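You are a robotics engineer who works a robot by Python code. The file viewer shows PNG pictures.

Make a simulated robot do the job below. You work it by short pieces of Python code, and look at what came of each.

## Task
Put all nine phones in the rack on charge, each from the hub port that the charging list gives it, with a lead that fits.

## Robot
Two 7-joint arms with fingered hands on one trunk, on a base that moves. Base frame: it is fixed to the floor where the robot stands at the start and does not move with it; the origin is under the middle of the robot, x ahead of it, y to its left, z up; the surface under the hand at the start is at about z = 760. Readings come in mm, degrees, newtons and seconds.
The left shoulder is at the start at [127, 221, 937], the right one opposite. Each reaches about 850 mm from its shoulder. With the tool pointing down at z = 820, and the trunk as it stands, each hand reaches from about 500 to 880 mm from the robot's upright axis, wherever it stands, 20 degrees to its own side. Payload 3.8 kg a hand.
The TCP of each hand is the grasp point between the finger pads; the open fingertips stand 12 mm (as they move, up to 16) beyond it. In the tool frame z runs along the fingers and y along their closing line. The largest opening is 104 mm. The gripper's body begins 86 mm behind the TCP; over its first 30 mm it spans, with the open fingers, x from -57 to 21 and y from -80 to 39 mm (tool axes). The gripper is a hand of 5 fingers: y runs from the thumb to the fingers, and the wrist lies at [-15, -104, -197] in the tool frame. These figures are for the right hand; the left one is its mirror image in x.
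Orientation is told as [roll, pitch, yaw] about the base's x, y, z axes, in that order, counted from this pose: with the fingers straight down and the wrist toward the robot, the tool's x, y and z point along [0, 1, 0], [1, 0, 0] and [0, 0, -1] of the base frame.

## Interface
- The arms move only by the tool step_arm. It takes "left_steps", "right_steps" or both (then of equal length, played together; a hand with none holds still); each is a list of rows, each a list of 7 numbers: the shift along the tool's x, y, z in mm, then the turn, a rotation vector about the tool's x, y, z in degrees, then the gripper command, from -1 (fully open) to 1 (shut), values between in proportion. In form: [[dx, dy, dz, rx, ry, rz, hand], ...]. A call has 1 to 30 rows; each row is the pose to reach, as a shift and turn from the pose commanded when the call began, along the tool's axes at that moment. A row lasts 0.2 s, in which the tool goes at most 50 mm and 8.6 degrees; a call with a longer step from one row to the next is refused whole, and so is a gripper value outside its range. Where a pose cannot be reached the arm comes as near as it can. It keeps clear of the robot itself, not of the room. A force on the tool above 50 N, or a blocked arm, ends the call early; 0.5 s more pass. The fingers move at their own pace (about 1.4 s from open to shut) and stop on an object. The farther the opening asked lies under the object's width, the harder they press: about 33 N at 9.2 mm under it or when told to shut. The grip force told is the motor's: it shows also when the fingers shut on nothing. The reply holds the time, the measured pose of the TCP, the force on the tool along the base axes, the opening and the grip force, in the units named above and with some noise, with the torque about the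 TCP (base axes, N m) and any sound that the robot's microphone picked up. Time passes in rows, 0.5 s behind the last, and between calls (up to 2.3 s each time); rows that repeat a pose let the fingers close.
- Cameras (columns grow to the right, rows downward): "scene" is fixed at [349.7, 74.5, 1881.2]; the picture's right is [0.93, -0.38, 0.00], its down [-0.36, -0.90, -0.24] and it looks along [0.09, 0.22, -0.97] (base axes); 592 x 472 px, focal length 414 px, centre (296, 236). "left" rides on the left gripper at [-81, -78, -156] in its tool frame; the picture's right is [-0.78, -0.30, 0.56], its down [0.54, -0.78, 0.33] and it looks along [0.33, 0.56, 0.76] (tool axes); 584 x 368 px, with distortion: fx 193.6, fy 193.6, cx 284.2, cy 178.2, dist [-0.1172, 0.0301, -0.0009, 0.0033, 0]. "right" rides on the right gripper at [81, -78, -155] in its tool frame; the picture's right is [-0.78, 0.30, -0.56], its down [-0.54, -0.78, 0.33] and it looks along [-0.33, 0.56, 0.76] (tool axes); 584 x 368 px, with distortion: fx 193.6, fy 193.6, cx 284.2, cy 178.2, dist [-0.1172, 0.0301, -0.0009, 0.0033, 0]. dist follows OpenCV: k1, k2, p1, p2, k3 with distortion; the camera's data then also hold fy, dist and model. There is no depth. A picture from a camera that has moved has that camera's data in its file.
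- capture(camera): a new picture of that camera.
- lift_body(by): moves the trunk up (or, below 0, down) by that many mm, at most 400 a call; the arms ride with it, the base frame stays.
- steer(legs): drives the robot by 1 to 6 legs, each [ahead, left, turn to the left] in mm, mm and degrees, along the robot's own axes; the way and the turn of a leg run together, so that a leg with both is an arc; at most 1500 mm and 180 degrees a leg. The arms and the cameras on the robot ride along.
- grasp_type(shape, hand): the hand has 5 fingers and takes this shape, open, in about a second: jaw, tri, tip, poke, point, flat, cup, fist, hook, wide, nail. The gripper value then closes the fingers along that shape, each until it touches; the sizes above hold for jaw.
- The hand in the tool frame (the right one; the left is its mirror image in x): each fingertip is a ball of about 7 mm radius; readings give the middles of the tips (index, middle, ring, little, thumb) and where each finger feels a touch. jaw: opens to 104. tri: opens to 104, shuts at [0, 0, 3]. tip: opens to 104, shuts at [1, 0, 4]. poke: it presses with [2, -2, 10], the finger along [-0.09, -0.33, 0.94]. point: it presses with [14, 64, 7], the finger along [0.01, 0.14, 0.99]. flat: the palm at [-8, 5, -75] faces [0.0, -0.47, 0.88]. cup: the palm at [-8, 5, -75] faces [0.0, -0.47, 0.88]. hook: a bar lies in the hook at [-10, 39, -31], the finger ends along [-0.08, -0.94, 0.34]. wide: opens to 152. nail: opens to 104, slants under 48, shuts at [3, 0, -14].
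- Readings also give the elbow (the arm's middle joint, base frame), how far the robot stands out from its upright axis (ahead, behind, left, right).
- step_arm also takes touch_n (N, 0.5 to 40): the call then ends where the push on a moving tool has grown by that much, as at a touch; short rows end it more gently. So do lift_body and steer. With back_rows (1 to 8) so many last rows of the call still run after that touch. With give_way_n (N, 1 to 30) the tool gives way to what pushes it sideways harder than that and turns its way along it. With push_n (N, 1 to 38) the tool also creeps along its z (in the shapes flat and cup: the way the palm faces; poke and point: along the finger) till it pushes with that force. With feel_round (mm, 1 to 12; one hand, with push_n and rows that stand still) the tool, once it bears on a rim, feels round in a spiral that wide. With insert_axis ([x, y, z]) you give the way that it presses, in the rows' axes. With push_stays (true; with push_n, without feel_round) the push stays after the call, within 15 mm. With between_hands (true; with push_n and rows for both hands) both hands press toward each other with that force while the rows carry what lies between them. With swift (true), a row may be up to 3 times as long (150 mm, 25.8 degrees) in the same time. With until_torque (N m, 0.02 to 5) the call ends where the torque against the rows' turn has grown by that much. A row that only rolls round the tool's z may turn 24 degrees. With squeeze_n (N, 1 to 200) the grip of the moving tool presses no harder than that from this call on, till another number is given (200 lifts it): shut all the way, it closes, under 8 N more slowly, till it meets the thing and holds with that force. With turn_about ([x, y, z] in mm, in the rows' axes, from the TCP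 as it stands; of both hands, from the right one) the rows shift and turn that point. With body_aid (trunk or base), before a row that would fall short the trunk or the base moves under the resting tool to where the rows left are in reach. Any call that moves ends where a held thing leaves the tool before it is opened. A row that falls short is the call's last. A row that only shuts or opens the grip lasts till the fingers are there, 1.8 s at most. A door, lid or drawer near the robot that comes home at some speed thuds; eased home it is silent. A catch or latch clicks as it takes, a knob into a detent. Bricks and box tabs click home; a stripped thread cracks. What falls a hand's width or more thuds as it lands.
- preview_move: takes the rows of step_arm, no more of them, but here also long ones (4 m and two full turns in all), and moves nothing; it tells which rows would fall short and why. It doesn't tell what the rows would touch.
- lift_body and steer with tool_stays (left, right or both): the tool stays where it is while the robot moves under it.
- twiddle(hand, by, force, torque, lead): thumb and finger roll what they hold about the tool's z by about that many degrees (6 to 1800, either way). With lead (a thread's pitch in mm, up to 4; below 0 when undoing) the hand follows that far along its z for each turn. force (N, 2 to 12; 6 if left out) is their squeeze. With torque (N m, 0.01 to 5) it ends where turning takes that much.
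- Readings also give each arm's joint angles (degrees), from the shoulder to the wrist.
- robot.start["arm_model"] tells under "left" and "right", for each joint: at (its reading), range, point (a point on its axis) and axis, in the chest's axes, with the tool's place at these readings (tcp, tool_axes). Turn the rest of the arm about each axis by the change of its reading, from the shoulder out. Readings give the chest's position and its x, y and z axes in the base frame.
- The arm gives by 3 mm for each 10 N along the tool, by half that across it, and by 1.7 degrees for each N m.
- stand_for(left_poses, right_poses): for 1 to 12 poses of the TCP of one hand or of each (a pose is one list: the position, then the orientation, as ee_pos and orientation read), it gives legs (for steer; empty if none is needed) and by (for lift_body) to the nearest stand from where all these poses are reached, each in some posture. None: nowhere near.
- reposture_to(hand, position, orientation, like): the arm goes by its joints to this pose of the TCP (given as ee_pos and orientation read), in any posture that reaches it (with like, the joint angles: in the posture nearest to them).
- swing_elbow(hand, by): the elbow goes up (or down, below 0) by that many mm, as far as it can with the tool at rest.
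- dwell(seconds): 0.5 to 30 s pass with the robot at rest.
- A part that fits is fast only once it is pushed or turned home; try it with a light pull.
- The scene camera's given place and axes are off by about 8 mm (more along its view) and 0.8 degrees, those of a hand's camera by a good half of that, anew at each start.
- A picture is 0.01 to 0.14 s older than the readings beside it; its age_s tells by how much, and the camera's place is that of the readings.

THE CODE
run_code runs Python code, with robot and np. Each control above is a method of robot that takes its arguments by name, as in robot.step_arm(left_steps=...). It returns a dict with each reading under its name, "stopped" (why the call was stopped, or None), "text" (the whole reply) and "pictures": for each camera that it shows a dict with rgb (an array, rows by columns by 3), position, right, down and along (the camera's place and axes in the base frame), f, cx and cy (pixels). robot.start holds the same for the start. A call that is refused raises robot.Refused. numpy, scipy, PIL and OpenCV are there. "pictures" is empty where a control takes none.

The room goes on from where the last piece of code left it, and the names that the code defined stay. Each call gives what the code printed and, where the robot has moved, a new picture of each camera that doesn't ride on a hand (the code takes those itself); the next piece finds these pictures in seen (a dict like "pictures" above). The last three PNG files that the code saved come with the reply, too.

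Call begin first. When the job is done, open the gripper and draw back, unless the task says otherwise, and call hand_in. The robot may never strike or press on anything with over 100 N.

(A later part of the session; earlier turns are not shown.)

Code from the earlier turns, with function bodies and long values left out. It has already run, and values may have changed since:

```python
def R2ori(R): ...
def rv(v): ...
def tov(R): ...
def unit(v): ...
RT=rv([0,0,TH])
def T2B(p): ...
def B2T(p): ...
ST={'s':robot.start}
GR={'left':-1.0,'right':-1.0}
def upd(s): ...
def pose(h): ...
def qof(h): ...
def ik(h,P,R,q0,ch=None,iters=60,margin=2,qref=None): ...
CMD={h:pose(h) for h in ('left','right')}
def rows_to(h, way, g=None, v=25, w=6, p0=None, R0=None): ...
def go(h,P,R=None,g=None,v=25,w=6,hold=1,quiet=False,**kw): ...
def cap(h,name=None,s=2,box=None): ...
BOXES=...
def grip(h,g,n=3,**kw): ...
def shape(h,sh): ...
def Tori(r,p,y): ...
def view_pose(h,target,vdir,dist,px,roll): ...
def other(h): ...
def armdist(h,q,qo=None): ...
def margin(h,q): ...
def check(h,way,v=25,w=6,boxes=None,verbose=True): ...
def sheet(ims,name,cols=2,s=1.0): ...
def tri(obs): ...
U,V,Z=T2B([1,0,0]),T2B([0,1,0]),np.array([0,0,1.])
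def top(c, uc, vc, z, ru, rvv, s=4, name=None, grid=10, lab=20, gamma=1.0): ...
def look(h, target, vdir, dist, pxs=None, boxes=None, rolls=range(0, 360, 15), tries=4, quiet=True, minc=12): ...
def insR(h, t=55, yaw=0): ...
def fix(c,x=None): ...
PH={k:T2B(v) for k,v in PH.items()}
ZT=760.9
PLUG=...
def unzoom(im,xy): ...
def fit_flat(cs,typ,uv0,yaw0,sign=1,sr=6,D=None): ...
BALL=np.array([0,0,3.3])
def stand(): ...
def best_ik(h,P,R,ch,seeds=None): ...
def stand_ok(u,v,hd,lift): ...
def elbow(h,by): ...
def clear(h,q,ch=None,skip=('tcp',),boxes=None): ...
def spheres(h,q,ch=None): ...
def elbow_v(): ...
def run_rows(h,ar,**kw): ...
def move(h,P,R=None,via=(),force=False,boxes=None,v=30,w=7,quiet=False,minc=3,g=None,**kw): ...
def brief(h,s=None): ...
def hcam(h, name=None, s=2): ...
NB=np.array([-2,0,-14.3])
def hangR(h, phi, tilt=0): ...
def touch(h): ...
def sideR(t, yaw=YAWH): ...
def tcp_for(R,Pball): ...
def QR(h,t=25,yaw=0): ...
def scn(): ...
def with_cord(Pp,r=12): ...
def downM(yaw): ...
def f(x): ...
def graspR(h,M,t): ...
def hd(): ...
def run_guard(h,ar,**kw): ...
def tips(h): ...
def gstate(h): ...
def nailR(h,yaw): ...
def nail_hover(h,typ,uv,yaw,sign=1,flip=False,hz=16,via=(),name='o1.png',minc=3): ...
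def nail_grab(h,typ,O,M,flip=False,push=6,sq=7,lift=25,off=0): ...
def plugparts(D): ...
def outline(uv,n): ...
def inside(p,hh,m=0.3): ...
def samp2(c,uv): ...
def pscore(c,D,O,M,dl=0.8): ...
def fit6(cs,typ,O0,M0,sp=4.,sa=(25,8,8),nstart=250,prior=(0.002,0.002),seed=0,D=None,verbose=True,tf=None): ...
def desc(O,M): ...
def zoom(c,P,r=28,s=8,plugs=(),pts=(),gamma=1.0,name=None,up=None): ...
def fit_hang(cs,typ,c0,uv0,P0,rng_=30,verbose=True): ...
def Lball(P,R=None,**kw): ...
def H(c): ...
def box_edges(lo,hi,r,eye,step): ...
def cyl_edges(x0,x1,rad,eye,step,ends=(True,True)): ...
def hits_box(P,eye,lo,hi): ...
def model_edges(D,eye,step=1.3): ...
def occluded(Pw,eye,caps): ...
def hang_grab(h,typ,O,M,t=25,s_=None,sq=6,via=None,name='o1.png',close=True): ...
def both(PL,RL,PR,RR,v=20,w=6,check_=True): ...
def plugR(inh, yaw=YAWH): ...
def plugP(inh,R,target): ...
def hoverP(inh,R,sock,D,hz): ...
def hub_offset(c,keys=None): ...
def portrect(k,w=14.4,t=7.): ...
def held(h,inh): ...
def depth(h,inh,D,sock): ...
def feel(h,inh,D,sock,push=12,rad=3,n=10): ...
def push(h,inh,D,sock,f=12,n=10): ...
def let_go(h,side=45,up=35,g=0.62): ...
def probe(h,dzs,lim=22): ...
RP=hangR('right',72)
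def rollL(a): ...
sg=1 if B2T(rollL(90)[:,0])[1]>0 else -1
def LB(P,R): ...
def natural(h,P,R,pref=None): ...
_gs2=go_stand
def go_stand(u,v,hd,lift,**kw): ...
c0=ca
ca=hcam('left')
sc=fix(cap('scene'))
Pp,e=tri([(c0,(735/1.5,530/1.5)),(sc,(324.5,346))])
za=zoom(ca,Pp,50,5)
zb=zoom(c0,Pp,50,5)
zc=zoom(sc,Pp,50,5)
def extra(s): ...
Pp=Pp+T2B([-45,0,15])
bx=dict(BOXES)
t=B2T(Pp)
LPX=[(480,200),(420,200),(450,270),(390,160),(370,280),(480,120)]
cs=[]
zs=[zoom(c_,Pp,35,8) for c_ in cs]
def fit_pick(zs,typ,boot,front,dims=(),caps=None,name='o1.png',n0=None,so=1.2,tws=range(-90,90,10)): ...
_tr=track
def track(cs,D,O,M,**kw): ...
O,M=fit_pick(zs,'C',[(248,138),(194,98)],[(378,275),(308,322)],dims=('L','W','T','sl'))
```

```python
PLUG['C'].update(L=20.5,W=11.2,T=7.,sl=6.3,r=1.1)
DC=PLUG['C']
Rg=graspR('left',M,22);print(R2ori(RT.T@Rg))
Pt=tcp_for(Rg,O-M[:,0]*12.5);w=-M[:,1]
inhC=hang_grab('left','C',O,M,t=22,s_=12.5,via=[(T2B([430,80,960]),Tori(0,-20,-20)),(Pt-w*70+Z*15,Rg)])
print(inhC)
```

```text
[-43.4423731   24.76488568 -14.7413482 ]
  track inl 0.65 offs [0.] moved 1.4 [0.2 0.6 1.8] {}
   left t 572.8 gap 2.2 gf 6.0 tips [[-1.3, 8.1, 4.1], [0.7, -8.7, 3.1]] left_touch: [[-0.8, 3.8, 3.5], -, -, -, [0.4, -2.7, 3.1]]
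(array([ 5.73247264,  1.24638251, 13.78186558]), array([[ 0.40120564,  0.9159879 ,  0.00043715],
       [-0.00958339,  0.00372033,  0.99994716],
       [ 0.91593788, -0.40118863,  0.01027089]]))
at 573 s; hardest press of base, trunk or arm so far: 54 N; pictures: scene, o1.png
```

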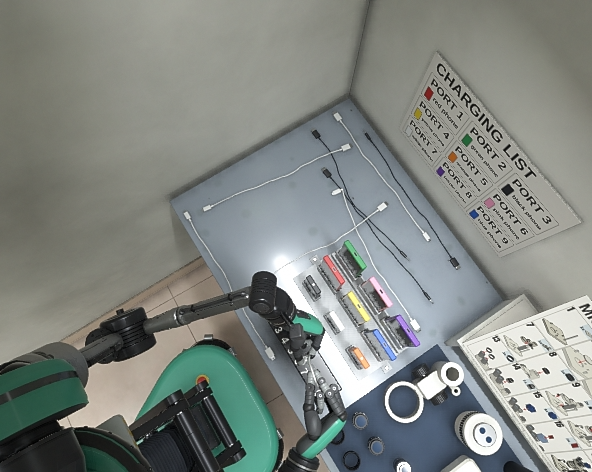

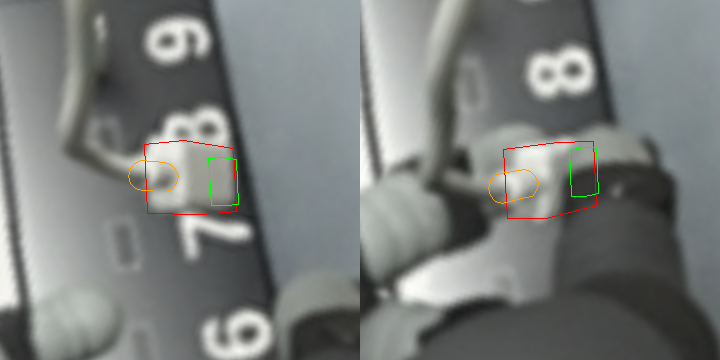

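```python
grip('left',1.0,2,squeeze_n=8)
RL=plugR(inhC)
ok=both(T2B([420,-30,985]),RL,T2B([370,-130,1040]),RP,v=12,w=5)
if ok: ok=both(hoverP(inhC,RL,PH['blue'],DC,45),RL,T2B([430,-195,950]),RP,v=12,w=5)
gstate('left')
if ok:
    grip('right',0.0,3);go('right',CMD['right'][0]-RP[:,2]*60+Z*25,v=10,touch_n=4)
c=hcam('right','right.png',1.5)
```

```text
left T [419.9 -30.5 983.8] ori [-23.7, -0.6, 11.2] F [ 0.7  1.  -0.3] gap 2.4 gf 8.1 q [ 29  14 -27 116  20 -87  46] elb [ 99 224 970]
right T [ 370.9 -129.5 1039.5] ori [89.9, -0.2, -7.3] F [ 0.2 -0.1  0.1] gap 0.0 gf 3.1 q [  85   70 -119  128  114   40   44] elb [  73 -537 1184]
  hands apart 124 max 132
left T [521.5 -90.4 988.1] ori [-23.8, -0.6, 11.1] F [ 1.  -0.3  0.4] gap 3.1 gf 8.0 q [ 53  11 -42  86  29 -73  53] elb [ 183  209 1046]
right T [ 433.1 -193.4  949.2] ori [89.9, -0.2, -7.3] F [0.4 0.3 0.9] gap 0.0 gf 3.1 q [  79   61 -123  102   92   44   73] elb [ 106 -518 1165]
  hands apart 141 max 145
   left t 578.8 gap 3.1 gf 8.0 tips [[-1.7, 8.0, 4.0], [-0.6, -9.9, 2.8]] left_touch: [[-0.6, 2.8, 4.1], -, -, -, [-0.1, -3.7, 2.8]]
right T [ 415.  -252.6  972.9] ori [89.9, -0.1, -7.3] F [-0.2 -0.7  0.1] gap 51.9 gf 0.0 q [  83   73 -124  106   80   42   83] elb [  54 -545 1182]
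at 583 s; hardest press of base, trunk or arm so far: 54 N; pictures: scene, right.png
```

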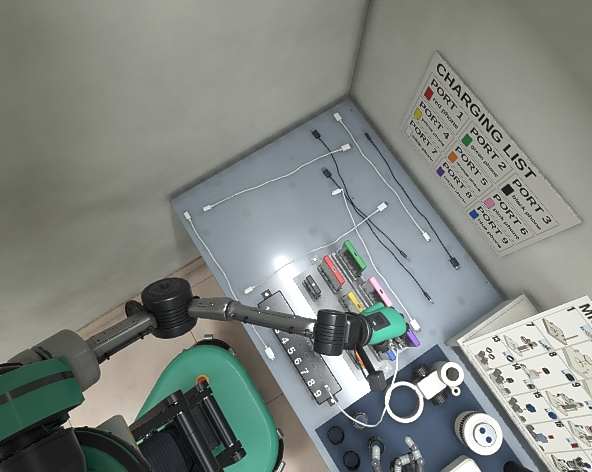

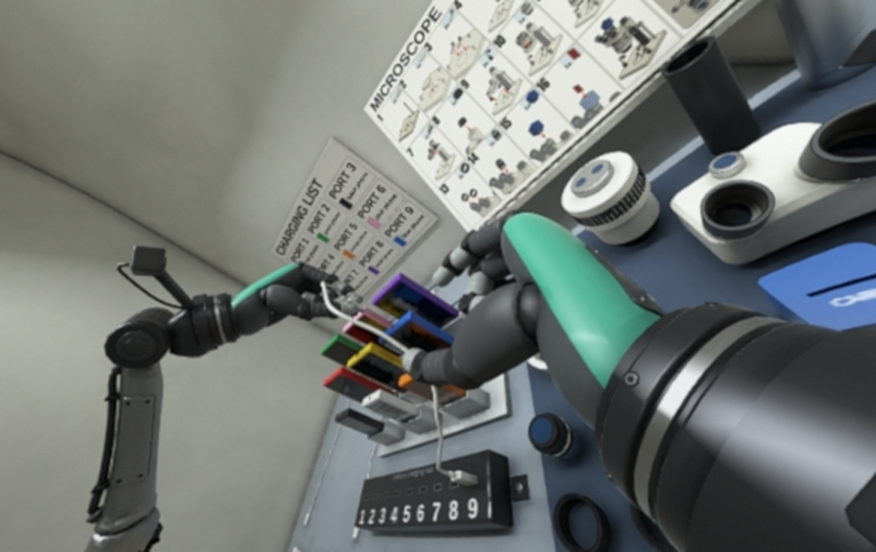

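```python
move('right',T2B([430,-300,1060]),Tori(60,-25,0),quiet=True)
natural('right',T2B([480,-300,1080]),Tori(0,-35,30))
grip('right',0.9,2)
go('left',hoverP(inhC,RL,PH['blue'],DC,8),RL,v=8)
bx=dict(BOXES);bx['loop']=([360,-215,790],[530,-100,985])
RPX=[(90,200),(150,200),(120,270),(180,160),(200,280),(100,100),(200,80)]
def vdir(az,el): return T2B([np.cos(np.radians(az)),np.sin(np.radians(az)),-np.tan(np.radians(el))])
c2=look('right',PH['blue']+Z*12,vdir(85,35),135,pxs=RPX,boxes=bx,quiet=False,tries=8)
def sockrect(k): 
    if k in('black','white','orange'):
        a=np.linspace(0,2*np.pi,17);return PH[k]+np.c_[np.cos(a),np.sin(a),0*a]*3.2
    return PH[k]+np.array([[a*2.7,b*5.7,0] for a,b in((-1,-1),(-1,1),(1,1),(1,-1),(-1,-1))])@RT.T
O,M=held('left',inhC);c=hcam('left')
zs=[zoom(c_,PH['blue']+Z*14,30,9,[(DC,O,M)],[sockrect('blue')],gamma=.8) for c_ in [c]+([H(c2)] if c2 is not None else [])];sheet(zs,'o1.png')
```

```text
natural [ 20.  61.  -9. 113.  73. -37.  -6.] (165, 'h2-micro2') 124
right T [ 480.1 -299.3 1081.4] ori [0.0, -35.2, 40.5] F [0.3 0.2 0.8] gap 51.9 gf 0.0 q [ 20  62  -9 114  74 -36  -6] elb [  21 -529 1090]
left T [521.7 -90.2 951.2] ori [-23.8, -0.5, 11.1] F [-0.2  0.7 -0.2] gap 3.2 gf 8.1 q [ 51  12 -45  84  28 -68  54] elb [ 178  211 1034]
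  no view 0
at 593 s; hardest press of base, trunk or arm so far: 54 N; pictures: scene, o1.png
```

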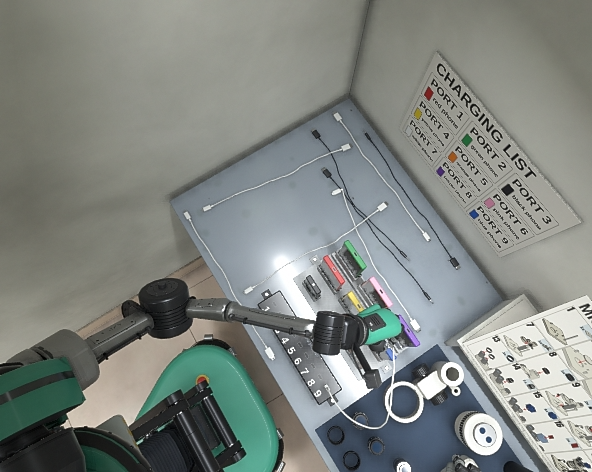

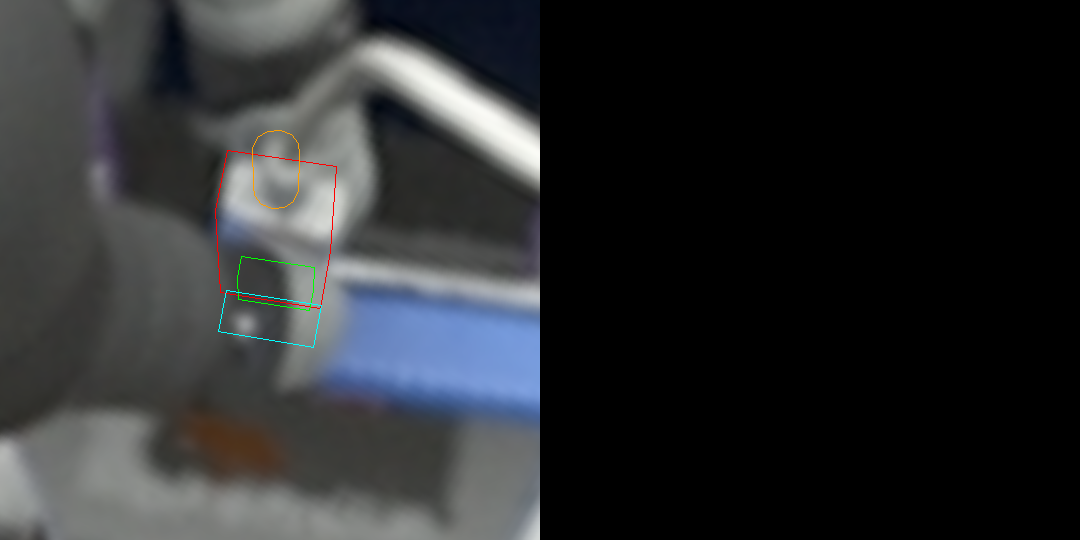

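```python
def look2(h,target,views_,boxes=None,pxs=None,rolls=range(0,360,20),tries=8,minc=12,minad=15,zmin=800,quiet=False):
    pxs=pxs or (LPX if h=='left' else RPX);q0=qof(h);p0,R0=CMD[h];c=[]
    for rank,(az,el,dist) in enumerate(views_):
        for px in pxs:
            for ro in rolls:
                P,R=view_pose(h,target,vdir(az,el),dist,px,ro);a=np.linalg.norm(tov(R0.T@R))
                if a>130 or P[2]<zmin or B2T(P)[0]>860: continue
                q,e=ik(h,P,R,q0,iters=25)
                if e>.5: continue
                cl=clear(h,q,skip=(),boxes=boxes)[0]
                if cl<minc: continue
                ad=armdist(h,q)
                if ad<minad: continue
                c.append((min(margin(h,q),15)+min(cl,25)+min(ad,30)*.5-0.1*a-rank*6,P,R,(az,el,dist,px)))
        if len(c)>12: break
    c.sort(key=lambda a:-a[0])
    for sc,P,R,info in c[:tries]:
        for via in ([],[(np.r_[p0[:2],max(p0[2],P[2])+50],R0),(np.r_[P[:2],max(p0[2],P[2])+50],R)]):
            ok,cl,ad=check(h,via+[(P,R)],30,7,boxes,verbose=False)
            if ok and cl[0]>=5 and ad>=8:
                move(h,P,R,via,force=True,quiet=quiet);print('   view',info);return hcam(h)
    print('  no view',len(c));return None
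c2=look2('right',PH['blue']+Z*12,[(85,35,160),(100,30,160),(70,35,170),(85,45,190),(60,30,200)],boxes=bx)
if c2 is not None:
    zs=[zoom(c2,PH['blue']+Z*14,30,10,[(DC,O,M)],[sockrect('blue')],gamma=.8),zoom(c2,PH['blue']+Z*14,30,10,gamma=.8)];sheet(zs,'o1.png')
```

```text
right T [ 632.2  -61.  1061.3] ori [-62.4, -23.8, 129.9] F [ 0.1 -0.   0. ] gap 4.4 gf 0.1 q [  68    7  -24   34  107  -67 -137] elb [ 225 -297 1113]
   view (85, 35, 160, (100, 100))
at 596 s; hardest press of base, trunk or arm so far: 54 N; pictures: scene, o1.png
```

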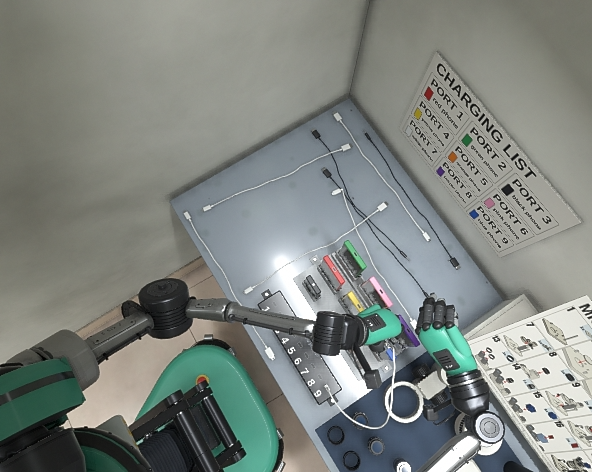

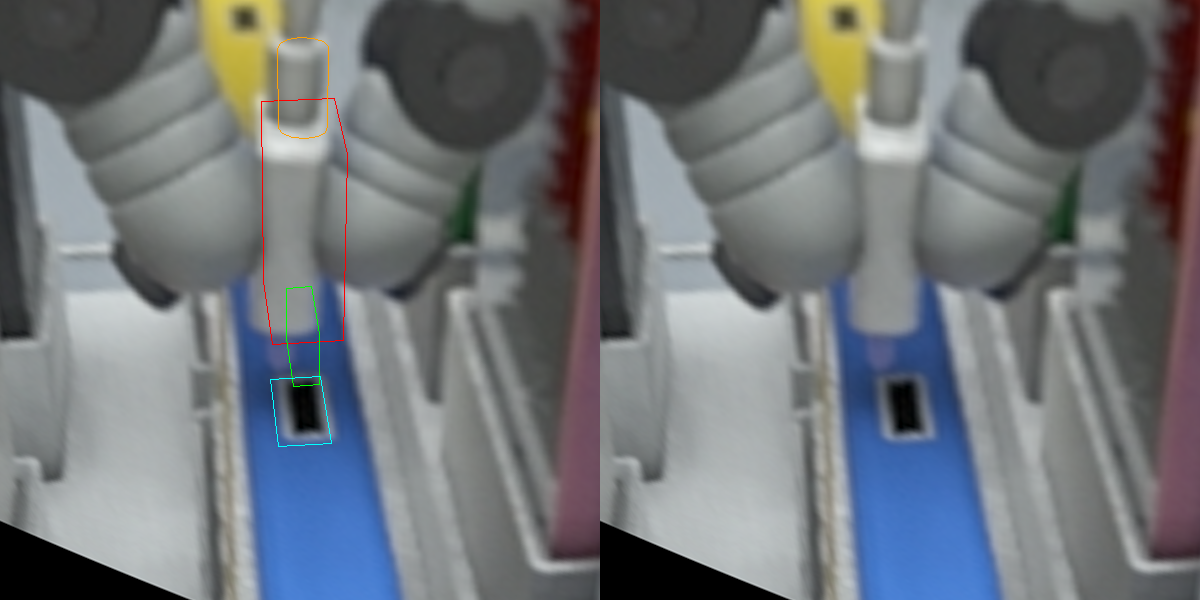

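```python
def finger_caps(h):
    p,R=pose(h);ti,tt=tips(h);cs_=[]
    for t0,dirs,rr in ((ti,np.array([0,.55,-.83]),7.),(tt,np.array([0,-.55,-.83]),7.3)):
        for k in (0,5,10,15,21): cs_.append((p+R@(t0+dirs*k),rr+0.6+k*0.08))
    return cs_
def retrack(h,inh,typ,cs,sp=3.,sa=5.,so=1.0,verbose=True):
    O,M=held(h,inh);O2,M2,Os,_=track(cs,PLUG[typ],O,M,caps=finger_caps(h),sp=sp,sa=sa,so=so,iters=(3.,2.5,2.,1.5,1.,1.),verbose=verbose)
    p,R=pose(h);return (R.T@(O2-p),R.T@M2),Os,M2
inh2,Os,M2=retrack('left',(inhC[0]*[1,0,1]+[0,-.45,0],inhC[1]),'C',[c2,c]);print(inh2[0].round(1));desc(Os[0],M2)
zs=[zoom(c_,PH['blue']+Z*14,30,8,[(DC,o_,M2)],[sockrect('blue')],gamma=.8) for c_,o_ in zip((c2,c),Os)];sheet(zs,'o1.png')
```

```text
track inl 0.6 offs [0.3 0.1] moved 1.3 [6.7 2.6 3.5] {}
[ 5.8 -0.7 12.5]
  plug O [521.1 -90.5 937.3] axis [-0.043  0.06  -0.997] normal yaw -6.2
at 596 s; hardest press of base, trunk or arm so far: 54 N; pictures: o1.png
```

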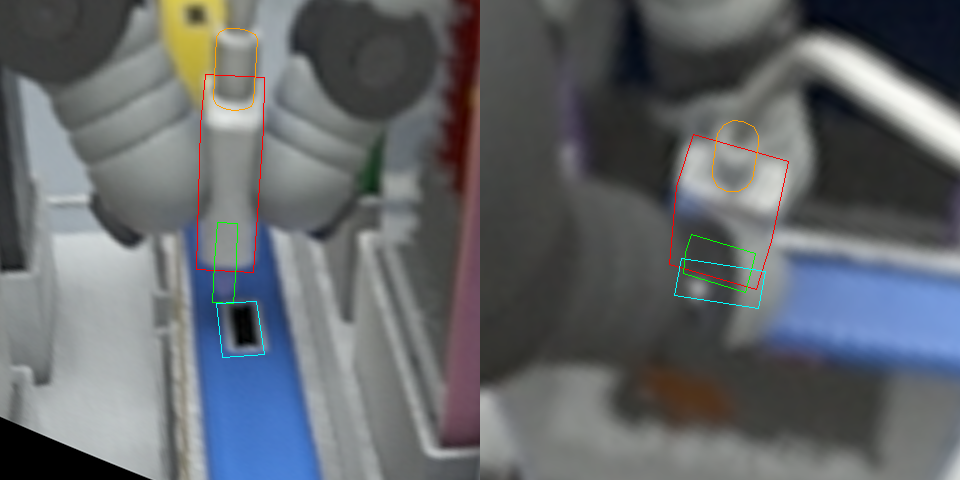

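```python
def blend(a,b,w):
    r=tov(a[1].T@b[1])*np.array(w);return (b[0],a[1]@rv(r))
inhC=blend(inhC,inh2,[0.6,1,0.5]);RL=plugR(inhC)
sock=PH['blue']+T2B([0.4,0,0])
go('left',hoverP(inhC,RL,sock,DC,3),RL,v=3,w=2);print(depth('left',inhC,DC,sock))
def obs(h,inh,D,rect,P,other_=True,name='o1.png',r=24):
    O,M=held(h,inh);c2=hcam(other(h));c=hcam(h)
    zs=[zoom(c2,P,r,10,[(D,O,M)],rect,gamma=.8),zoom(c2,P,r,10,gamma=.8),zoom(c,P,r,10,[(D,O,M)],rect,gamma=.8)];sheet(zs,name,3);return zs
zs=obs('left',inhC,DC,[sockrect('blue')],PH['blue']+Z*10)
```

```text
left T [523.4 -90.3 946. ] ori [-25.6, -3.2, 15.1] F [-0.5  0.4  0. ] gap 1.8 gf 8.2 q [ 48  13 -45  86  22 -66  59] elb [ 167  214 1028]
[ 0.3 -0.7  2.8]
at 597 s; hardest press of base, trunk or arm so far: 54 N; pictures: scene, o1.png
```

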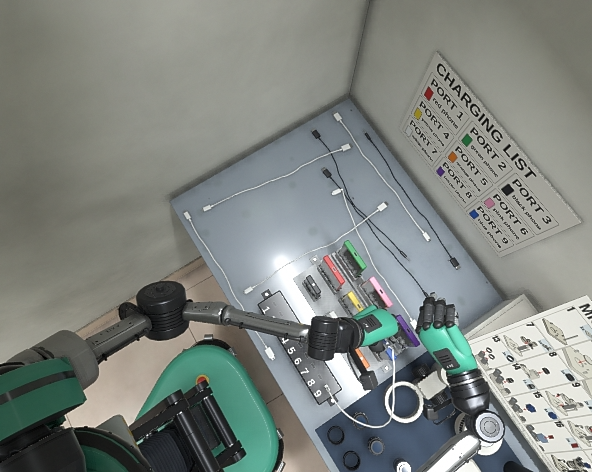

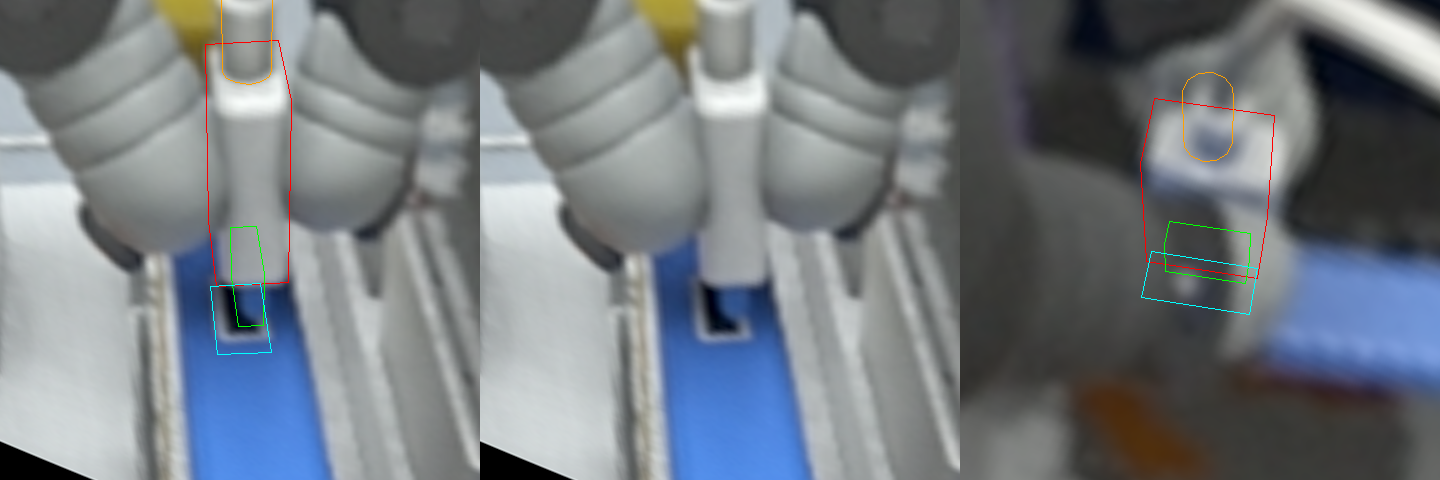

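```python
sock=sock+T2B([-1.0,1.2,0])
grip('left',1.0,2,squeeze_n=18)
go('left',hoverP(inhC,RL,sock,DC,2),RL,v=2,quiet=True)
s=go('left',hoverP(inhC,RL,sock,DC,-6),RL,v=0.6,touch_n=4);print(depth('left',inhC,DC,sock));gstate('left')
zs=obs('left',inhC,DC,[sockrect('blue')],PH['blue']+Z*10)
```

```text
>> stopped in row 9 (left hand): touch
left T [522.7 -89.8 943.2] ori [-25.6, -3.2, 15.1] F [ 0.6 -0.7  1.6] gap 1.1 gf 17.8 q [ 48  13 -45  86  22 -65  59] elb [ 168  213 1023]
[ 0.6 -1.3 -0. ]
   left t 600.5 gap 1.1 gf 17.8 tips [[-1.0, 7.8, 3.9], [-0.9, -8.4, 2.9]] left_touch: [[-0.9, 3.9, 4.7], -, -, -, [0.5, -2.9, 2.4]]
at 601 s; hardest press of base, trunk or arm so far: 54 N; pictures: scene, o1.png
```

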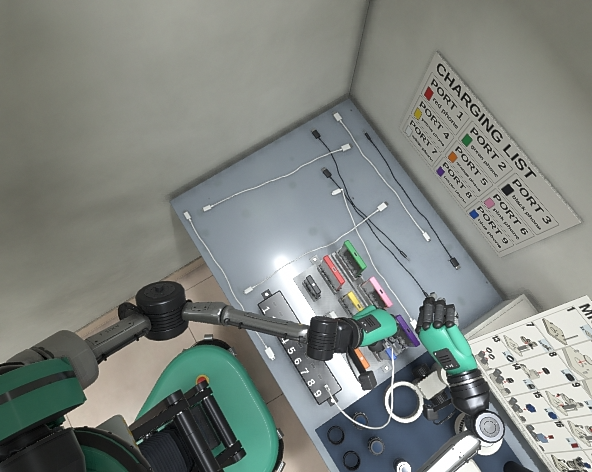

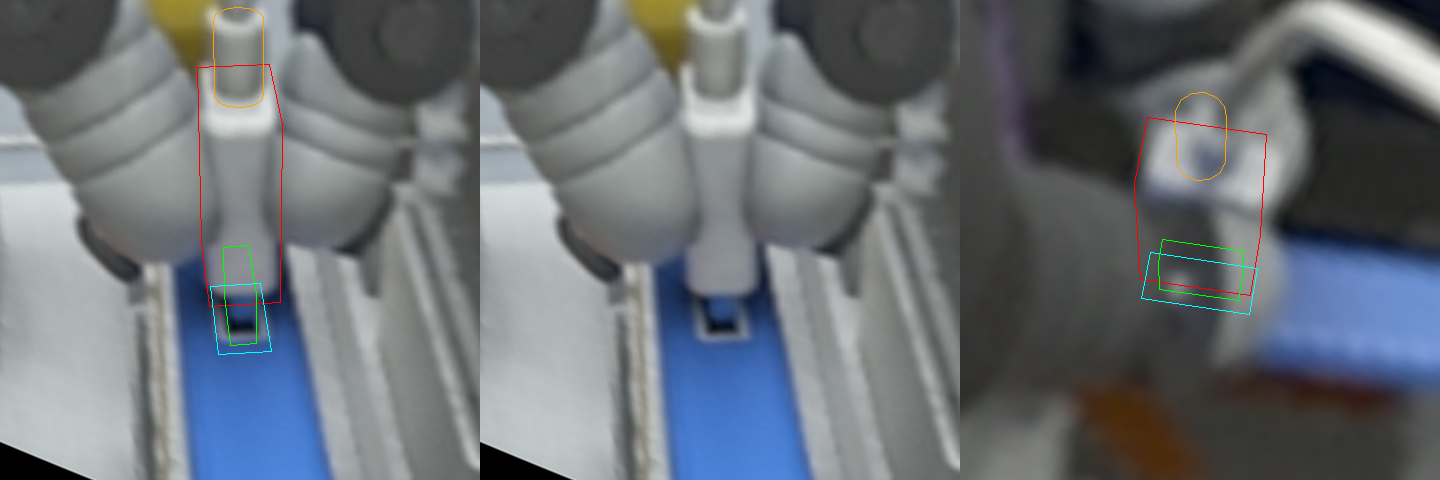

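```python
p,Rc=CMD['left'];go('left',p+Z*2.5,v=2,quiet=True)
inhC=(inhC[0],inhC[1]@rv([0,0,2.5]));inhC=(BALL*[1,0,1]+[0,-.5,0]+inhC[1][:,0]*11.0,inhC[1]);RL=plugR(inhC);print(inhC[0])
sock=sock+T2B([0,-2.2,0])
go('left',hoverP(inhC,RL,sock,DC,2),RL,v=2,w=2,quiet=True);print(depth('left',inhC,DC,sock))
s=go('left',hoverP(inhC,RL,sock,DC,-6),RL,v=0.6,touch_n=4);print(depth('left',inhC,DC,sock));gstate('left')
zs=obs('left',inhC,DC,[sockrect('blue')],PH['blue']+Z*10)
```

```text
[ 5.1568539  -1.05130707 13.00066587]
[0.2 1.4 2.5]
  >> stopped in row 10 (left hand): touch
left T [523.1 -88.7 942.6] ori [-27.9, -2.6, 15.1] F [ 0.8 -0.5  2.1] gap 1.6 gf 18.1 q [ 46  13 -44  87  24 -64  59] elb [ 163  217 1022]
[ 0.5  0.6 -0.7]
   left t 605.0 gap 1.6 gf 18.1 tips [[-1.0, 7.8, 3.9], [-1.9, -7.5, 3.3]] left_touch: [[-0.7, 4.1, 4.2], -, -, -, [-0.8, -3.1, 3.2]]
at 605 s; hardest press of base, trunk or arm so far: 54 N; pictures: scene, o1.png
```

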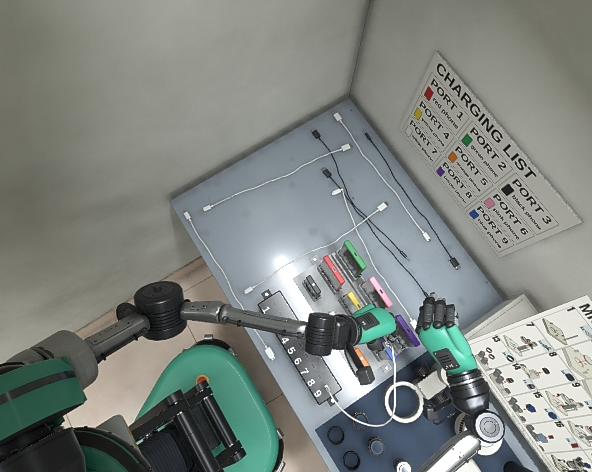

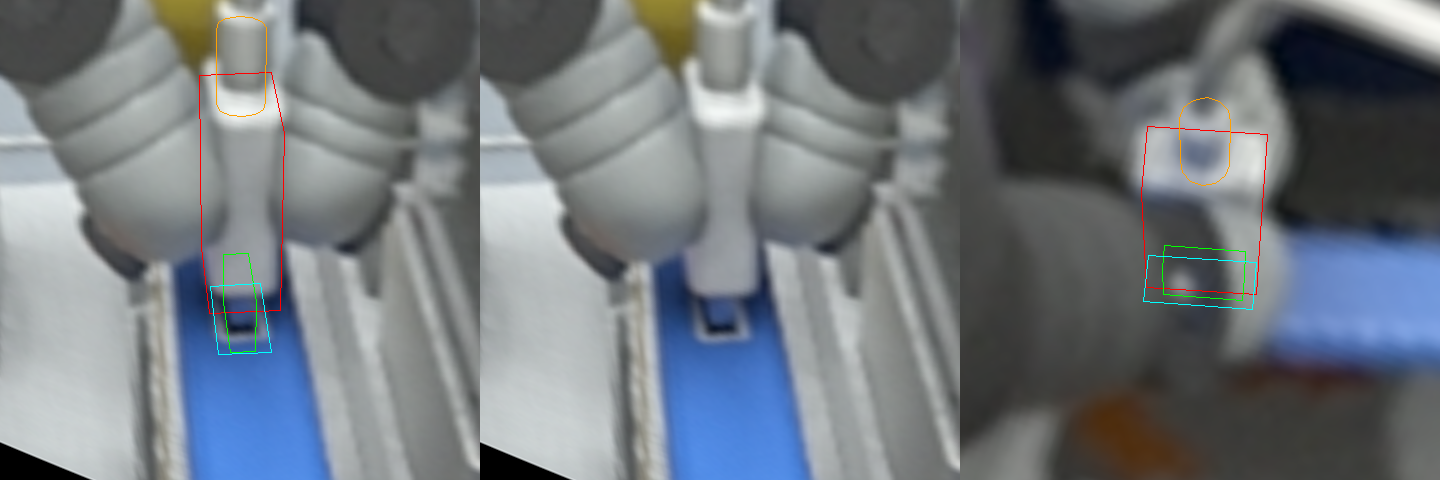

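```python
grip('left',1.0,1,squeeze_n=20)
s=feel('left',inhC,DC,sock,push=16,rad=2)
zs=obs('left',inhC,DC,[sockrect('blue')],PH['blue']+Z*10)
```

```text
>> the left tool went since the first touch: [2.1, -1.2, -5.4] | heard: snap | stopped in row 10 (left hand): it sank and bears again, or is held from two sides; the commanded pose is now the measured one
left T [523.5 -90.8 937.5] ori [-28.2, -3.2, 15.4] F [ 0.3 -0.1  6.2] gap 1.3 gf 20.8 q [ 46  13 -44  86  22 -62  59] elb [ 159  213 1018]
  tip vs socket [ 1.2 -1.6 -5.8]
   left t 611.4 gap 1.3 gf 20.8 tips [[-1.0, 7.8, 3.9], [-0.4, -8.6, 3.0]] left_touch: [[-0.8, 4.2, 4.7], -, -, -, [-1.1, -3.3, 2.4]]
at 611 s; hardest press of base, trunk or arm so far: 54 N; pictures: scene, o1.png
```

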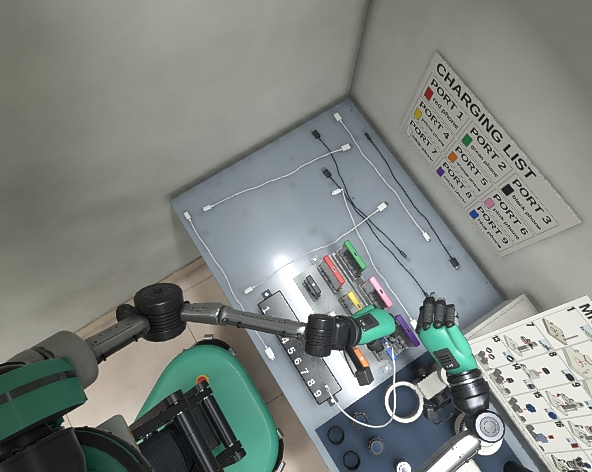

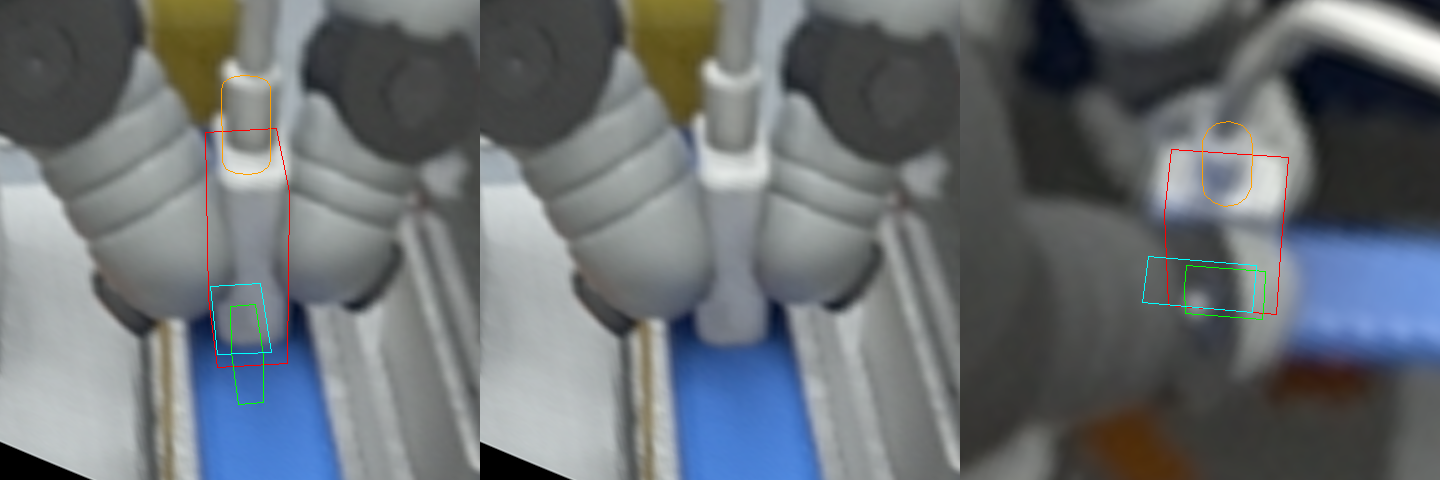

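```python
let_go('left',side=40,up=50,g=0.68)
c2=hcam('right');i1=zoom(c2,PH['blue']+Z*10,30,7,gamma=.8)
move('left',T2B([440,120,1050]),Tori(0,-25,-25),via=[(CMD['left'][0]+Z*50+V*30,CMD['left'][1])])
move('right',T2B([600,-120,1120]),CMD['right'][1],quiet=True)
move('right',T2B([470,-250,1120]),Tori(0,-35,40))
move('left',T2B([430,10,980]),Tori(0,-40,-40))
c=hcam('left','left.png',2);i1.save('o1.png')
```

```text
left T [522.8 -49.6 985.3] ori [-28.2, -3.2, 15.4] F [ 0.  -0.3  0.4] gap 17.7 gf 0.1 q [ 47  18 -40  93  28 -69  56] elb [ 165  242 1028]
left T [ 441.7  121.  1046.1] ori [-0.1, -25.0, -14.8] F [-0.4 -0.3  0.2] gap 17.7 gf 0.1 q [ 30  59 -25 125  46 -51  24] elb [  45  412 1086]
right T [ 468.8 -248.2 1120.2] ori [0.1, -35.1, 50.3] F [-0.5 -1.1 -0.1] gap 4.4 gf 0.1 q [ 32  59 -15 113  82 -44 -12] elb [  55 -518 1092]
left T [428.4   9.2 980.5] ori [0.1, -40.1, -29.4] F [ 0.1 -0.1 -1.2] gap 17.7 gf 0.0 q [ 21  47 -35 120  34 -24  15] elb [  38  373 1024]
at 625 s; hardest press of base, trunk or arm so far: 54 N; pictures: scene, left.png, o1.png
```

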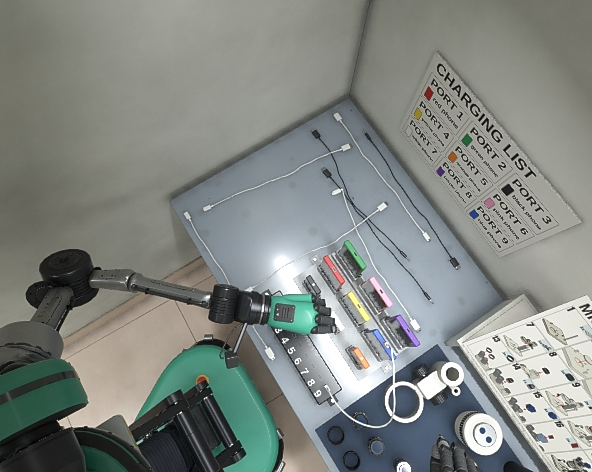

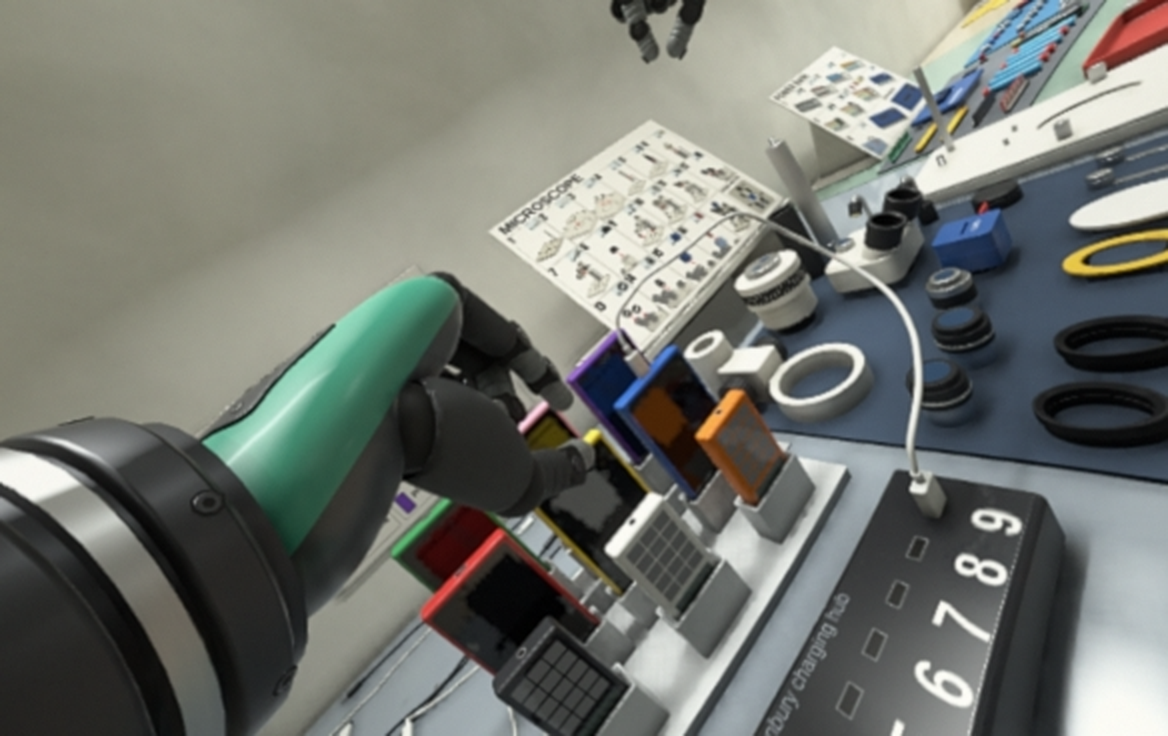

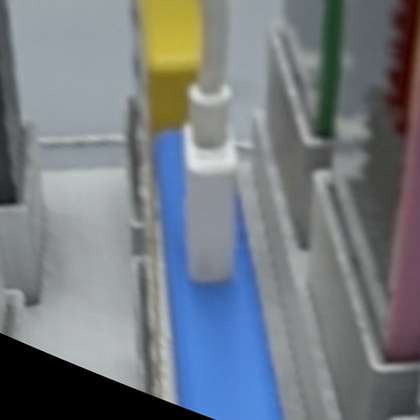

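```python
PKL=np.array([-1.5,6.9,4.8])
def drag(h,P0,path,top_z,R=None,f=3,via=(),v=8):
    R=Tori(0,-30,0) if R is None else R;pk=PKL*[1 if h=='left' else -1,1,1]
    if ST['s'][h+'_shape']!='poke': shape(h,'poke')
    P=T2B([P0[0],P0[1],ZT+top_z+7])-R@pk
    if move(h,P+Z*45,R,via=via,quiet=True) is None: return
    go(h,P+Z*4,R,v=12,quiet=True,hold=0)
    go(h,P-Z*6,R,v=1.2,touch_n=2.5,quiet=True);print('  ball over table',round((pose(h)[0]+R@pk)[2]-ZT,1),touch(h))
    p,Rc=CMD[h];ax=[float(a) for a in Rc.T@(-Z)]
    way=[(np.r_[(T2B([a,b,0])-R@pk)[:2],p[2]],Rc) for a,b in path]
    ar=rows_to(h,way,None,v,6);ar=[(p,Rc,GR[h])]*2+ar
    assert len(ar)<=30,len(ar)
    run_rows(h,ar,push_n=f,insert_axis=ax);print('  ball over table',round((pose(h)[0]+R@pk)[2]-ZT,1),touch(h))
    go(h,CMD[h][0]+Z*50,v=15)
BOXES['arc9']=([350,-230,800],[530,-85,1000])
go_stand(-20,-50,0,230)
move('left',T2B([380,270,880]),Tori(0,0,0),via=[(T2B([450,200,1000]),Tori(0,-20,-10))])
c=hcam('left');O,M=fit_flat([c],'C',(326,200),180)
Pc=B2T(O-M[:,0]*10)
drag('left',Pc,[(335,250),(335,300)],6.5)
move('left',T2B([400,340,870]),Tori(0,0,0),quiet=True)
c=hcam('left');top(c,400,280,766,130,130,3,'o1.png',20)
```

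```text
  stand now [-21.4 -48.9  -0.  230. ] [581.0, 353.0, 501.0, 538.0] [-13.5, -52.2, 1207.9]
left T [380.7 271.2 878.2] ori [0.1, 0.1, 10.5] F [-0.5  0.3 -0.6] gap 17.7 gf 0.0 q [-23  63  11 131  39 -61  36] elb [ -15  435 1077]
  fit C centre [324.2 201.6] yaw 171.3 score 2.36
  >> stopped in row 8 (left hand): touch
  ball over table 12.9 left_touch: [[-1.6, -2.8, 8.3], -, -, -, -]
  ball over table 6.1 left_touch: [[-2.0, -2.0, 7.6], -, -, -, -]
left T [325.4 303.  816.5] ori [0.1, -30.0, 10.5] F [-0.5 -0.3  0.3] gap 0.0 gf 0.1 q [-53  32  19 128  -8  -9  45] elb [-172  336 1048]
at 644 s; hardest press of base, trunk or arm so far: 54 N; pictures: scene, o1.png
```

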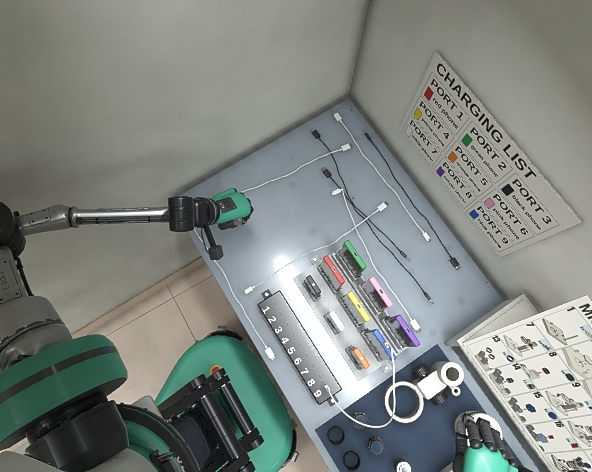

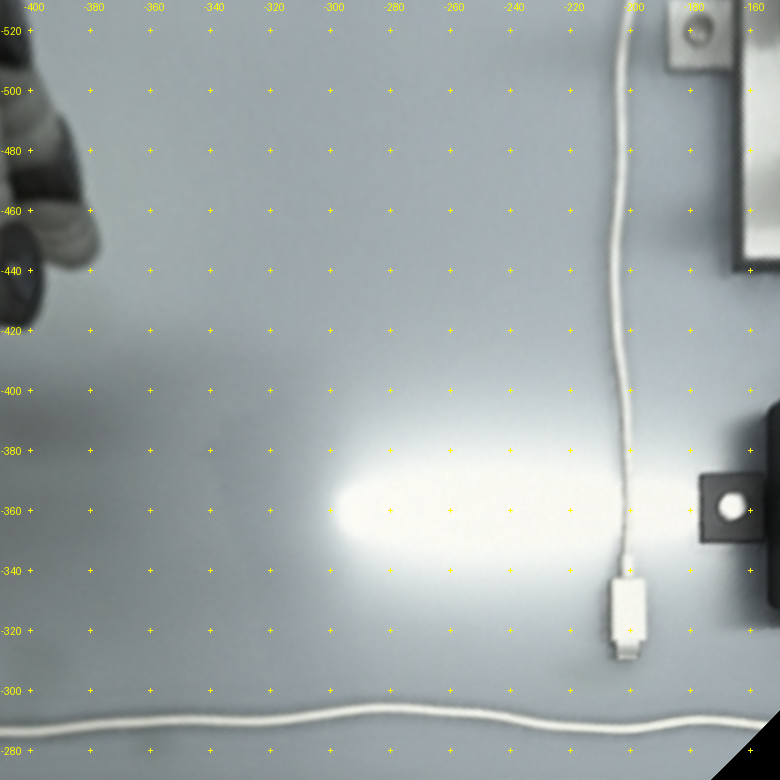

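```python
def sweep(h,P0,path,R=None,via=(),v=8,minc=3):
    R=Tori(0,0,0) if R is None else R;pk=PKL*[1 if h=='left' else -1,1,1]
    if ST['s'][h+'_shape']!='poke': shape(h,'poke')
    P=T2B([P0[0],P0[1],ZT+7])-R@pk
    if move(h,P+Z*45,R,via=via,quiet=True,minc=minc) is None: return
    go(h,P+Z*5,R,v=12,quiet=True,hold=0)
    go(h,P-Z*5,R,v=1.2,touch_n=2.5,quiet=True);print('  ball over table',round((pose(h)[0]+R@pk)[2]-ZT,1),touch(h))
    p,Rc=CMD[h]
    way=[(np.r_[(T2B([a,b,0])-R@pk)[:2],p[2]+0.3],Rc) for a,b in path]
    run_rows(h,rows_to(h,way,None,v,6),touch_n=8);print('  ball over table',round((pose(h)[0]+R@pk)[2]-ZT,1),touch(h))
    go(h,CMD[h][0]+Z*50,v=15,quiet=True)
sweep('left',(329,184),[(333,215),(342,250)],R=Tori(-10,0,0))
move('left',T2B([400,340,870]),Tori(0,0,0))
c=hcam('left');top(c,380,260,766,100,100,3,'o1.png',20)
```

```text
>> stopped in row 9 (left hand): touch
  ball over table 4.2 None
  ball over table 5.6 None
left T [402.9 340.2 869.4] ori [0.0, 0.0, 10.7] F [1.4 0.2 0.2] gap 0.0 gf 0.0 q [-48  79  32 120  51 -43  36] elb [   0  464 1159]
at 655 s; hardest press of base, trunk or arm so far: 54 N; pictures: scene, o1.png
```

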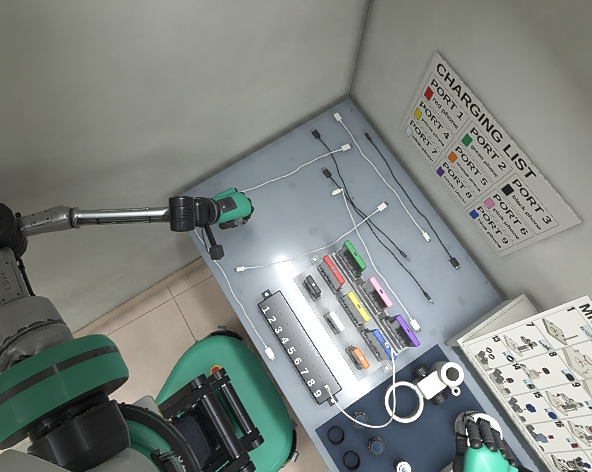

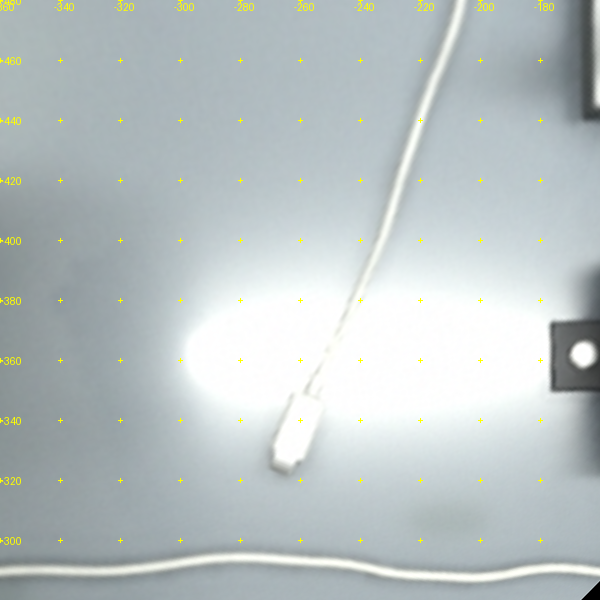

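```python
def nail_hover(h,typ,uv,yaw,sign=1,flip=False,hz=16,via=(),name='o1.png',minc=3,sr=4,boxes=None):
    D=PLUG[typ];nb=NB*[1 if h=='left' else -1,1,1]
    R=nailR(h,yaw+(180 if flip else 0));P=T2B([uv[0],uv[1],ZT+8+hz])-R@nb+R@[nb[0]*-5,-14,0]
    if ST['s'][h+'_shape']!='nail': shape(h,'nail')
    g=1-2*(D['W']+12)/104
    if abs(GR[h]-g)>0.02: grip(h,g,1)
    if move(h,P+Z*45,R,via=via,quiet=True,minc=minc,boxes=boxes) is None: return None,None
    move(h,P,R,v=15,force=True)
    c=hcam(h);O,M=fit_flat([c],typ,uv,yaw,sign,sr=sr)
    p,Rr=pose(h);zoom(c,O,35,7,[(D,O,M)],list(p+tips(h)@Rr.T),gamma=.7,name=name)
    return O,M
elbow('left',-120)
O,M=nail_hover('left','C',(338,262),157,flip=True,via=[(T2B([390,280,880]),Tori(0,0,35))])
```

```text
left T [401.9 341.3 868.1] ori [0.0, 0.0, 10.6] F [-1.4  0.2 -0.3] gap 0.0 gf 0.0 q [-20  53  18 120  46 -61  16] elb [ -24  411 1040]
left T [322.5 255.9 768.5] ori [0.0, -2.6, 77.6] F [ 0.3 -0.3  0.3] gap 22.6 gf 0.2 q [-12  28 -16 123 -19 -99  89] elb [-30 302 949]
  fit C centre [337.3 259.6] yaw 157.8 score 4.71
at 664 s; hardest press of base, trunk or arm so far: 54 N; pictures: scene, o1.png
```

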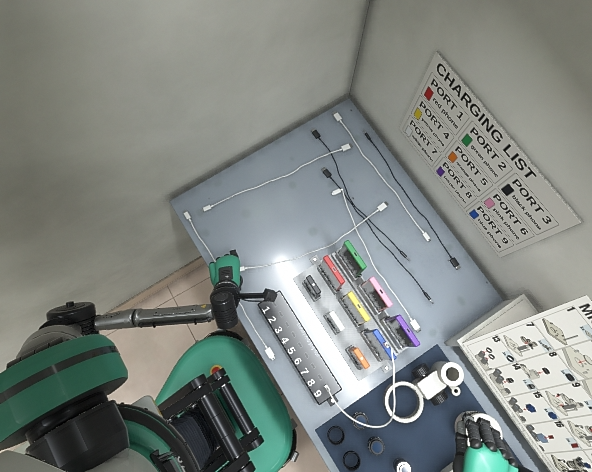

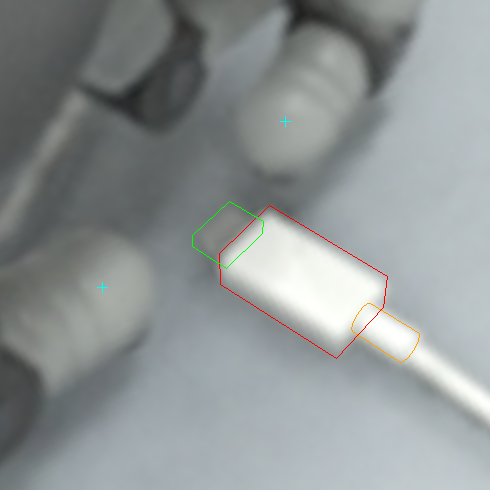

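```python
def nail_grab(h,typ,O,M,flip=False,push=5,sq=5.5,lift=25,off=0):
    D=PLUG[typ];nb=NB*[1 if h=='left' else -1,1,1]
    yaw=np.degrees(np.arctan2(*B2T(M[:,0])[1::-1]));R=nailR(h,yaw+(180 if flip else 0))
    Pc=O-M[:,0]*(D['L']/2+off);P=np.r_[Pc[:2],ZT+7.5]-R@nb
    go(h,P+Z*12,R,v=8,quiet=True,hold=0);go(h,P+Z*2,R,v=5,quiet=True,hold=0)
    p,Rc=CMD[h];run_rows(h,[(p,Rc,GR[h])]*8,push_n=push)
    p,Rc=CMD[h];run_rows(h,[(p,Rc,1.0)]*9,push_n=push,squeeze_n=sq);gstate(h)
    go(h,CMD[h][0]+Z*lift,v=8,quiet=True);grip(h,1.0,1,squeeze_n=3.3);gstate(h)
    return ST['s'][h+'_finger_gap']>1.5
def pronR(phi,roll=90):
    # left hand, cord side (-x) down by roll degrees ; fingers toward phi
    return hangR('left',phi)@rv([0,0,sg*(90+roll)])
sg=1
print(B2T(pronR(0).T).round(2))
ok=nail_grab('left','C',O,M,flip=True)
if ok:
    ok=Lball([420,260,900],Tori(0,-10,25),v=18,w=6)
    if ok: ok=Lball([480,250,1060],insR('left',40,50),v=18,w=6);gstate('left')
    if ok: ok=Lball([490,250,1290],pronR(10),v=18,w=6);gstate('left')
```

```text
[[ 0.  0.  1.]
 [ 0. -1.  0.]
 [ 1. -0.  0.]]
   left t 669.5 gap 7.1 gf 5.2 tips [[-3.8, 9.5, -14.2], [-2.9, -13.2, -15.6]] left_touch: [[-3.5, 5.2, -10.2], -, -, -, [-2.6, -8.8, -12.1]]
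   left t 671.4 gap 5.8 gf 3.5 tips [[-4.9, 9.0, -13.5], [-1.9, -13.3, -14.7]] left_touch: [[-2.2, 3.8, -10.0], -, -, -, [-0.4, -7.7, -8.6]]
left T [423.2 262.8 886.8] ori [0.2, -9.9, 35.9] F [-0.3  0.5  0.5] gap 5.8 gf 3.1 q [ -4  46  -8 131   5 -79  58] elb [  13  377 1001]
left T [ 488.9  258.  1050.5] ori [39.9, 0.2, -29.2] F [-0.1  0.5 -0.8] gap 5.3 gf 3.4 q [ 30  66 -18 128  42 -72  -9] elb [  95  437 1104]
   left t 676.5 gap 5.3 gf 3.4 tips [[-4.9, 9.0, -13.5], [-3.2, -12.7, -15.0]] left_touch: [[-1.6, 3.2, -10.5], -, -, -, [-0.2, -7.8, -7.8]]
left T [ 505.   250.8 1291.6] ori [90.2, 0.2, -69.0] F [-0.4 -0.4  0. ] gap 4.8 gf 3.5 q [  2  76  28 128  77 -30 -75] elb [  40  458 1149]
   left t 680.6 gap 4.8 gf 3.5 tips [[-4.9, 9.0, -13.5], [-3.2, -12.7, -15.0]] left_touch: [[-2.4, 2.0, -10.8], -, -, -, [-1.1, -7.4, -8.3]]
at 681 s; hardest press of base, trunk or arm so far: 54 N; pictures: scene
```

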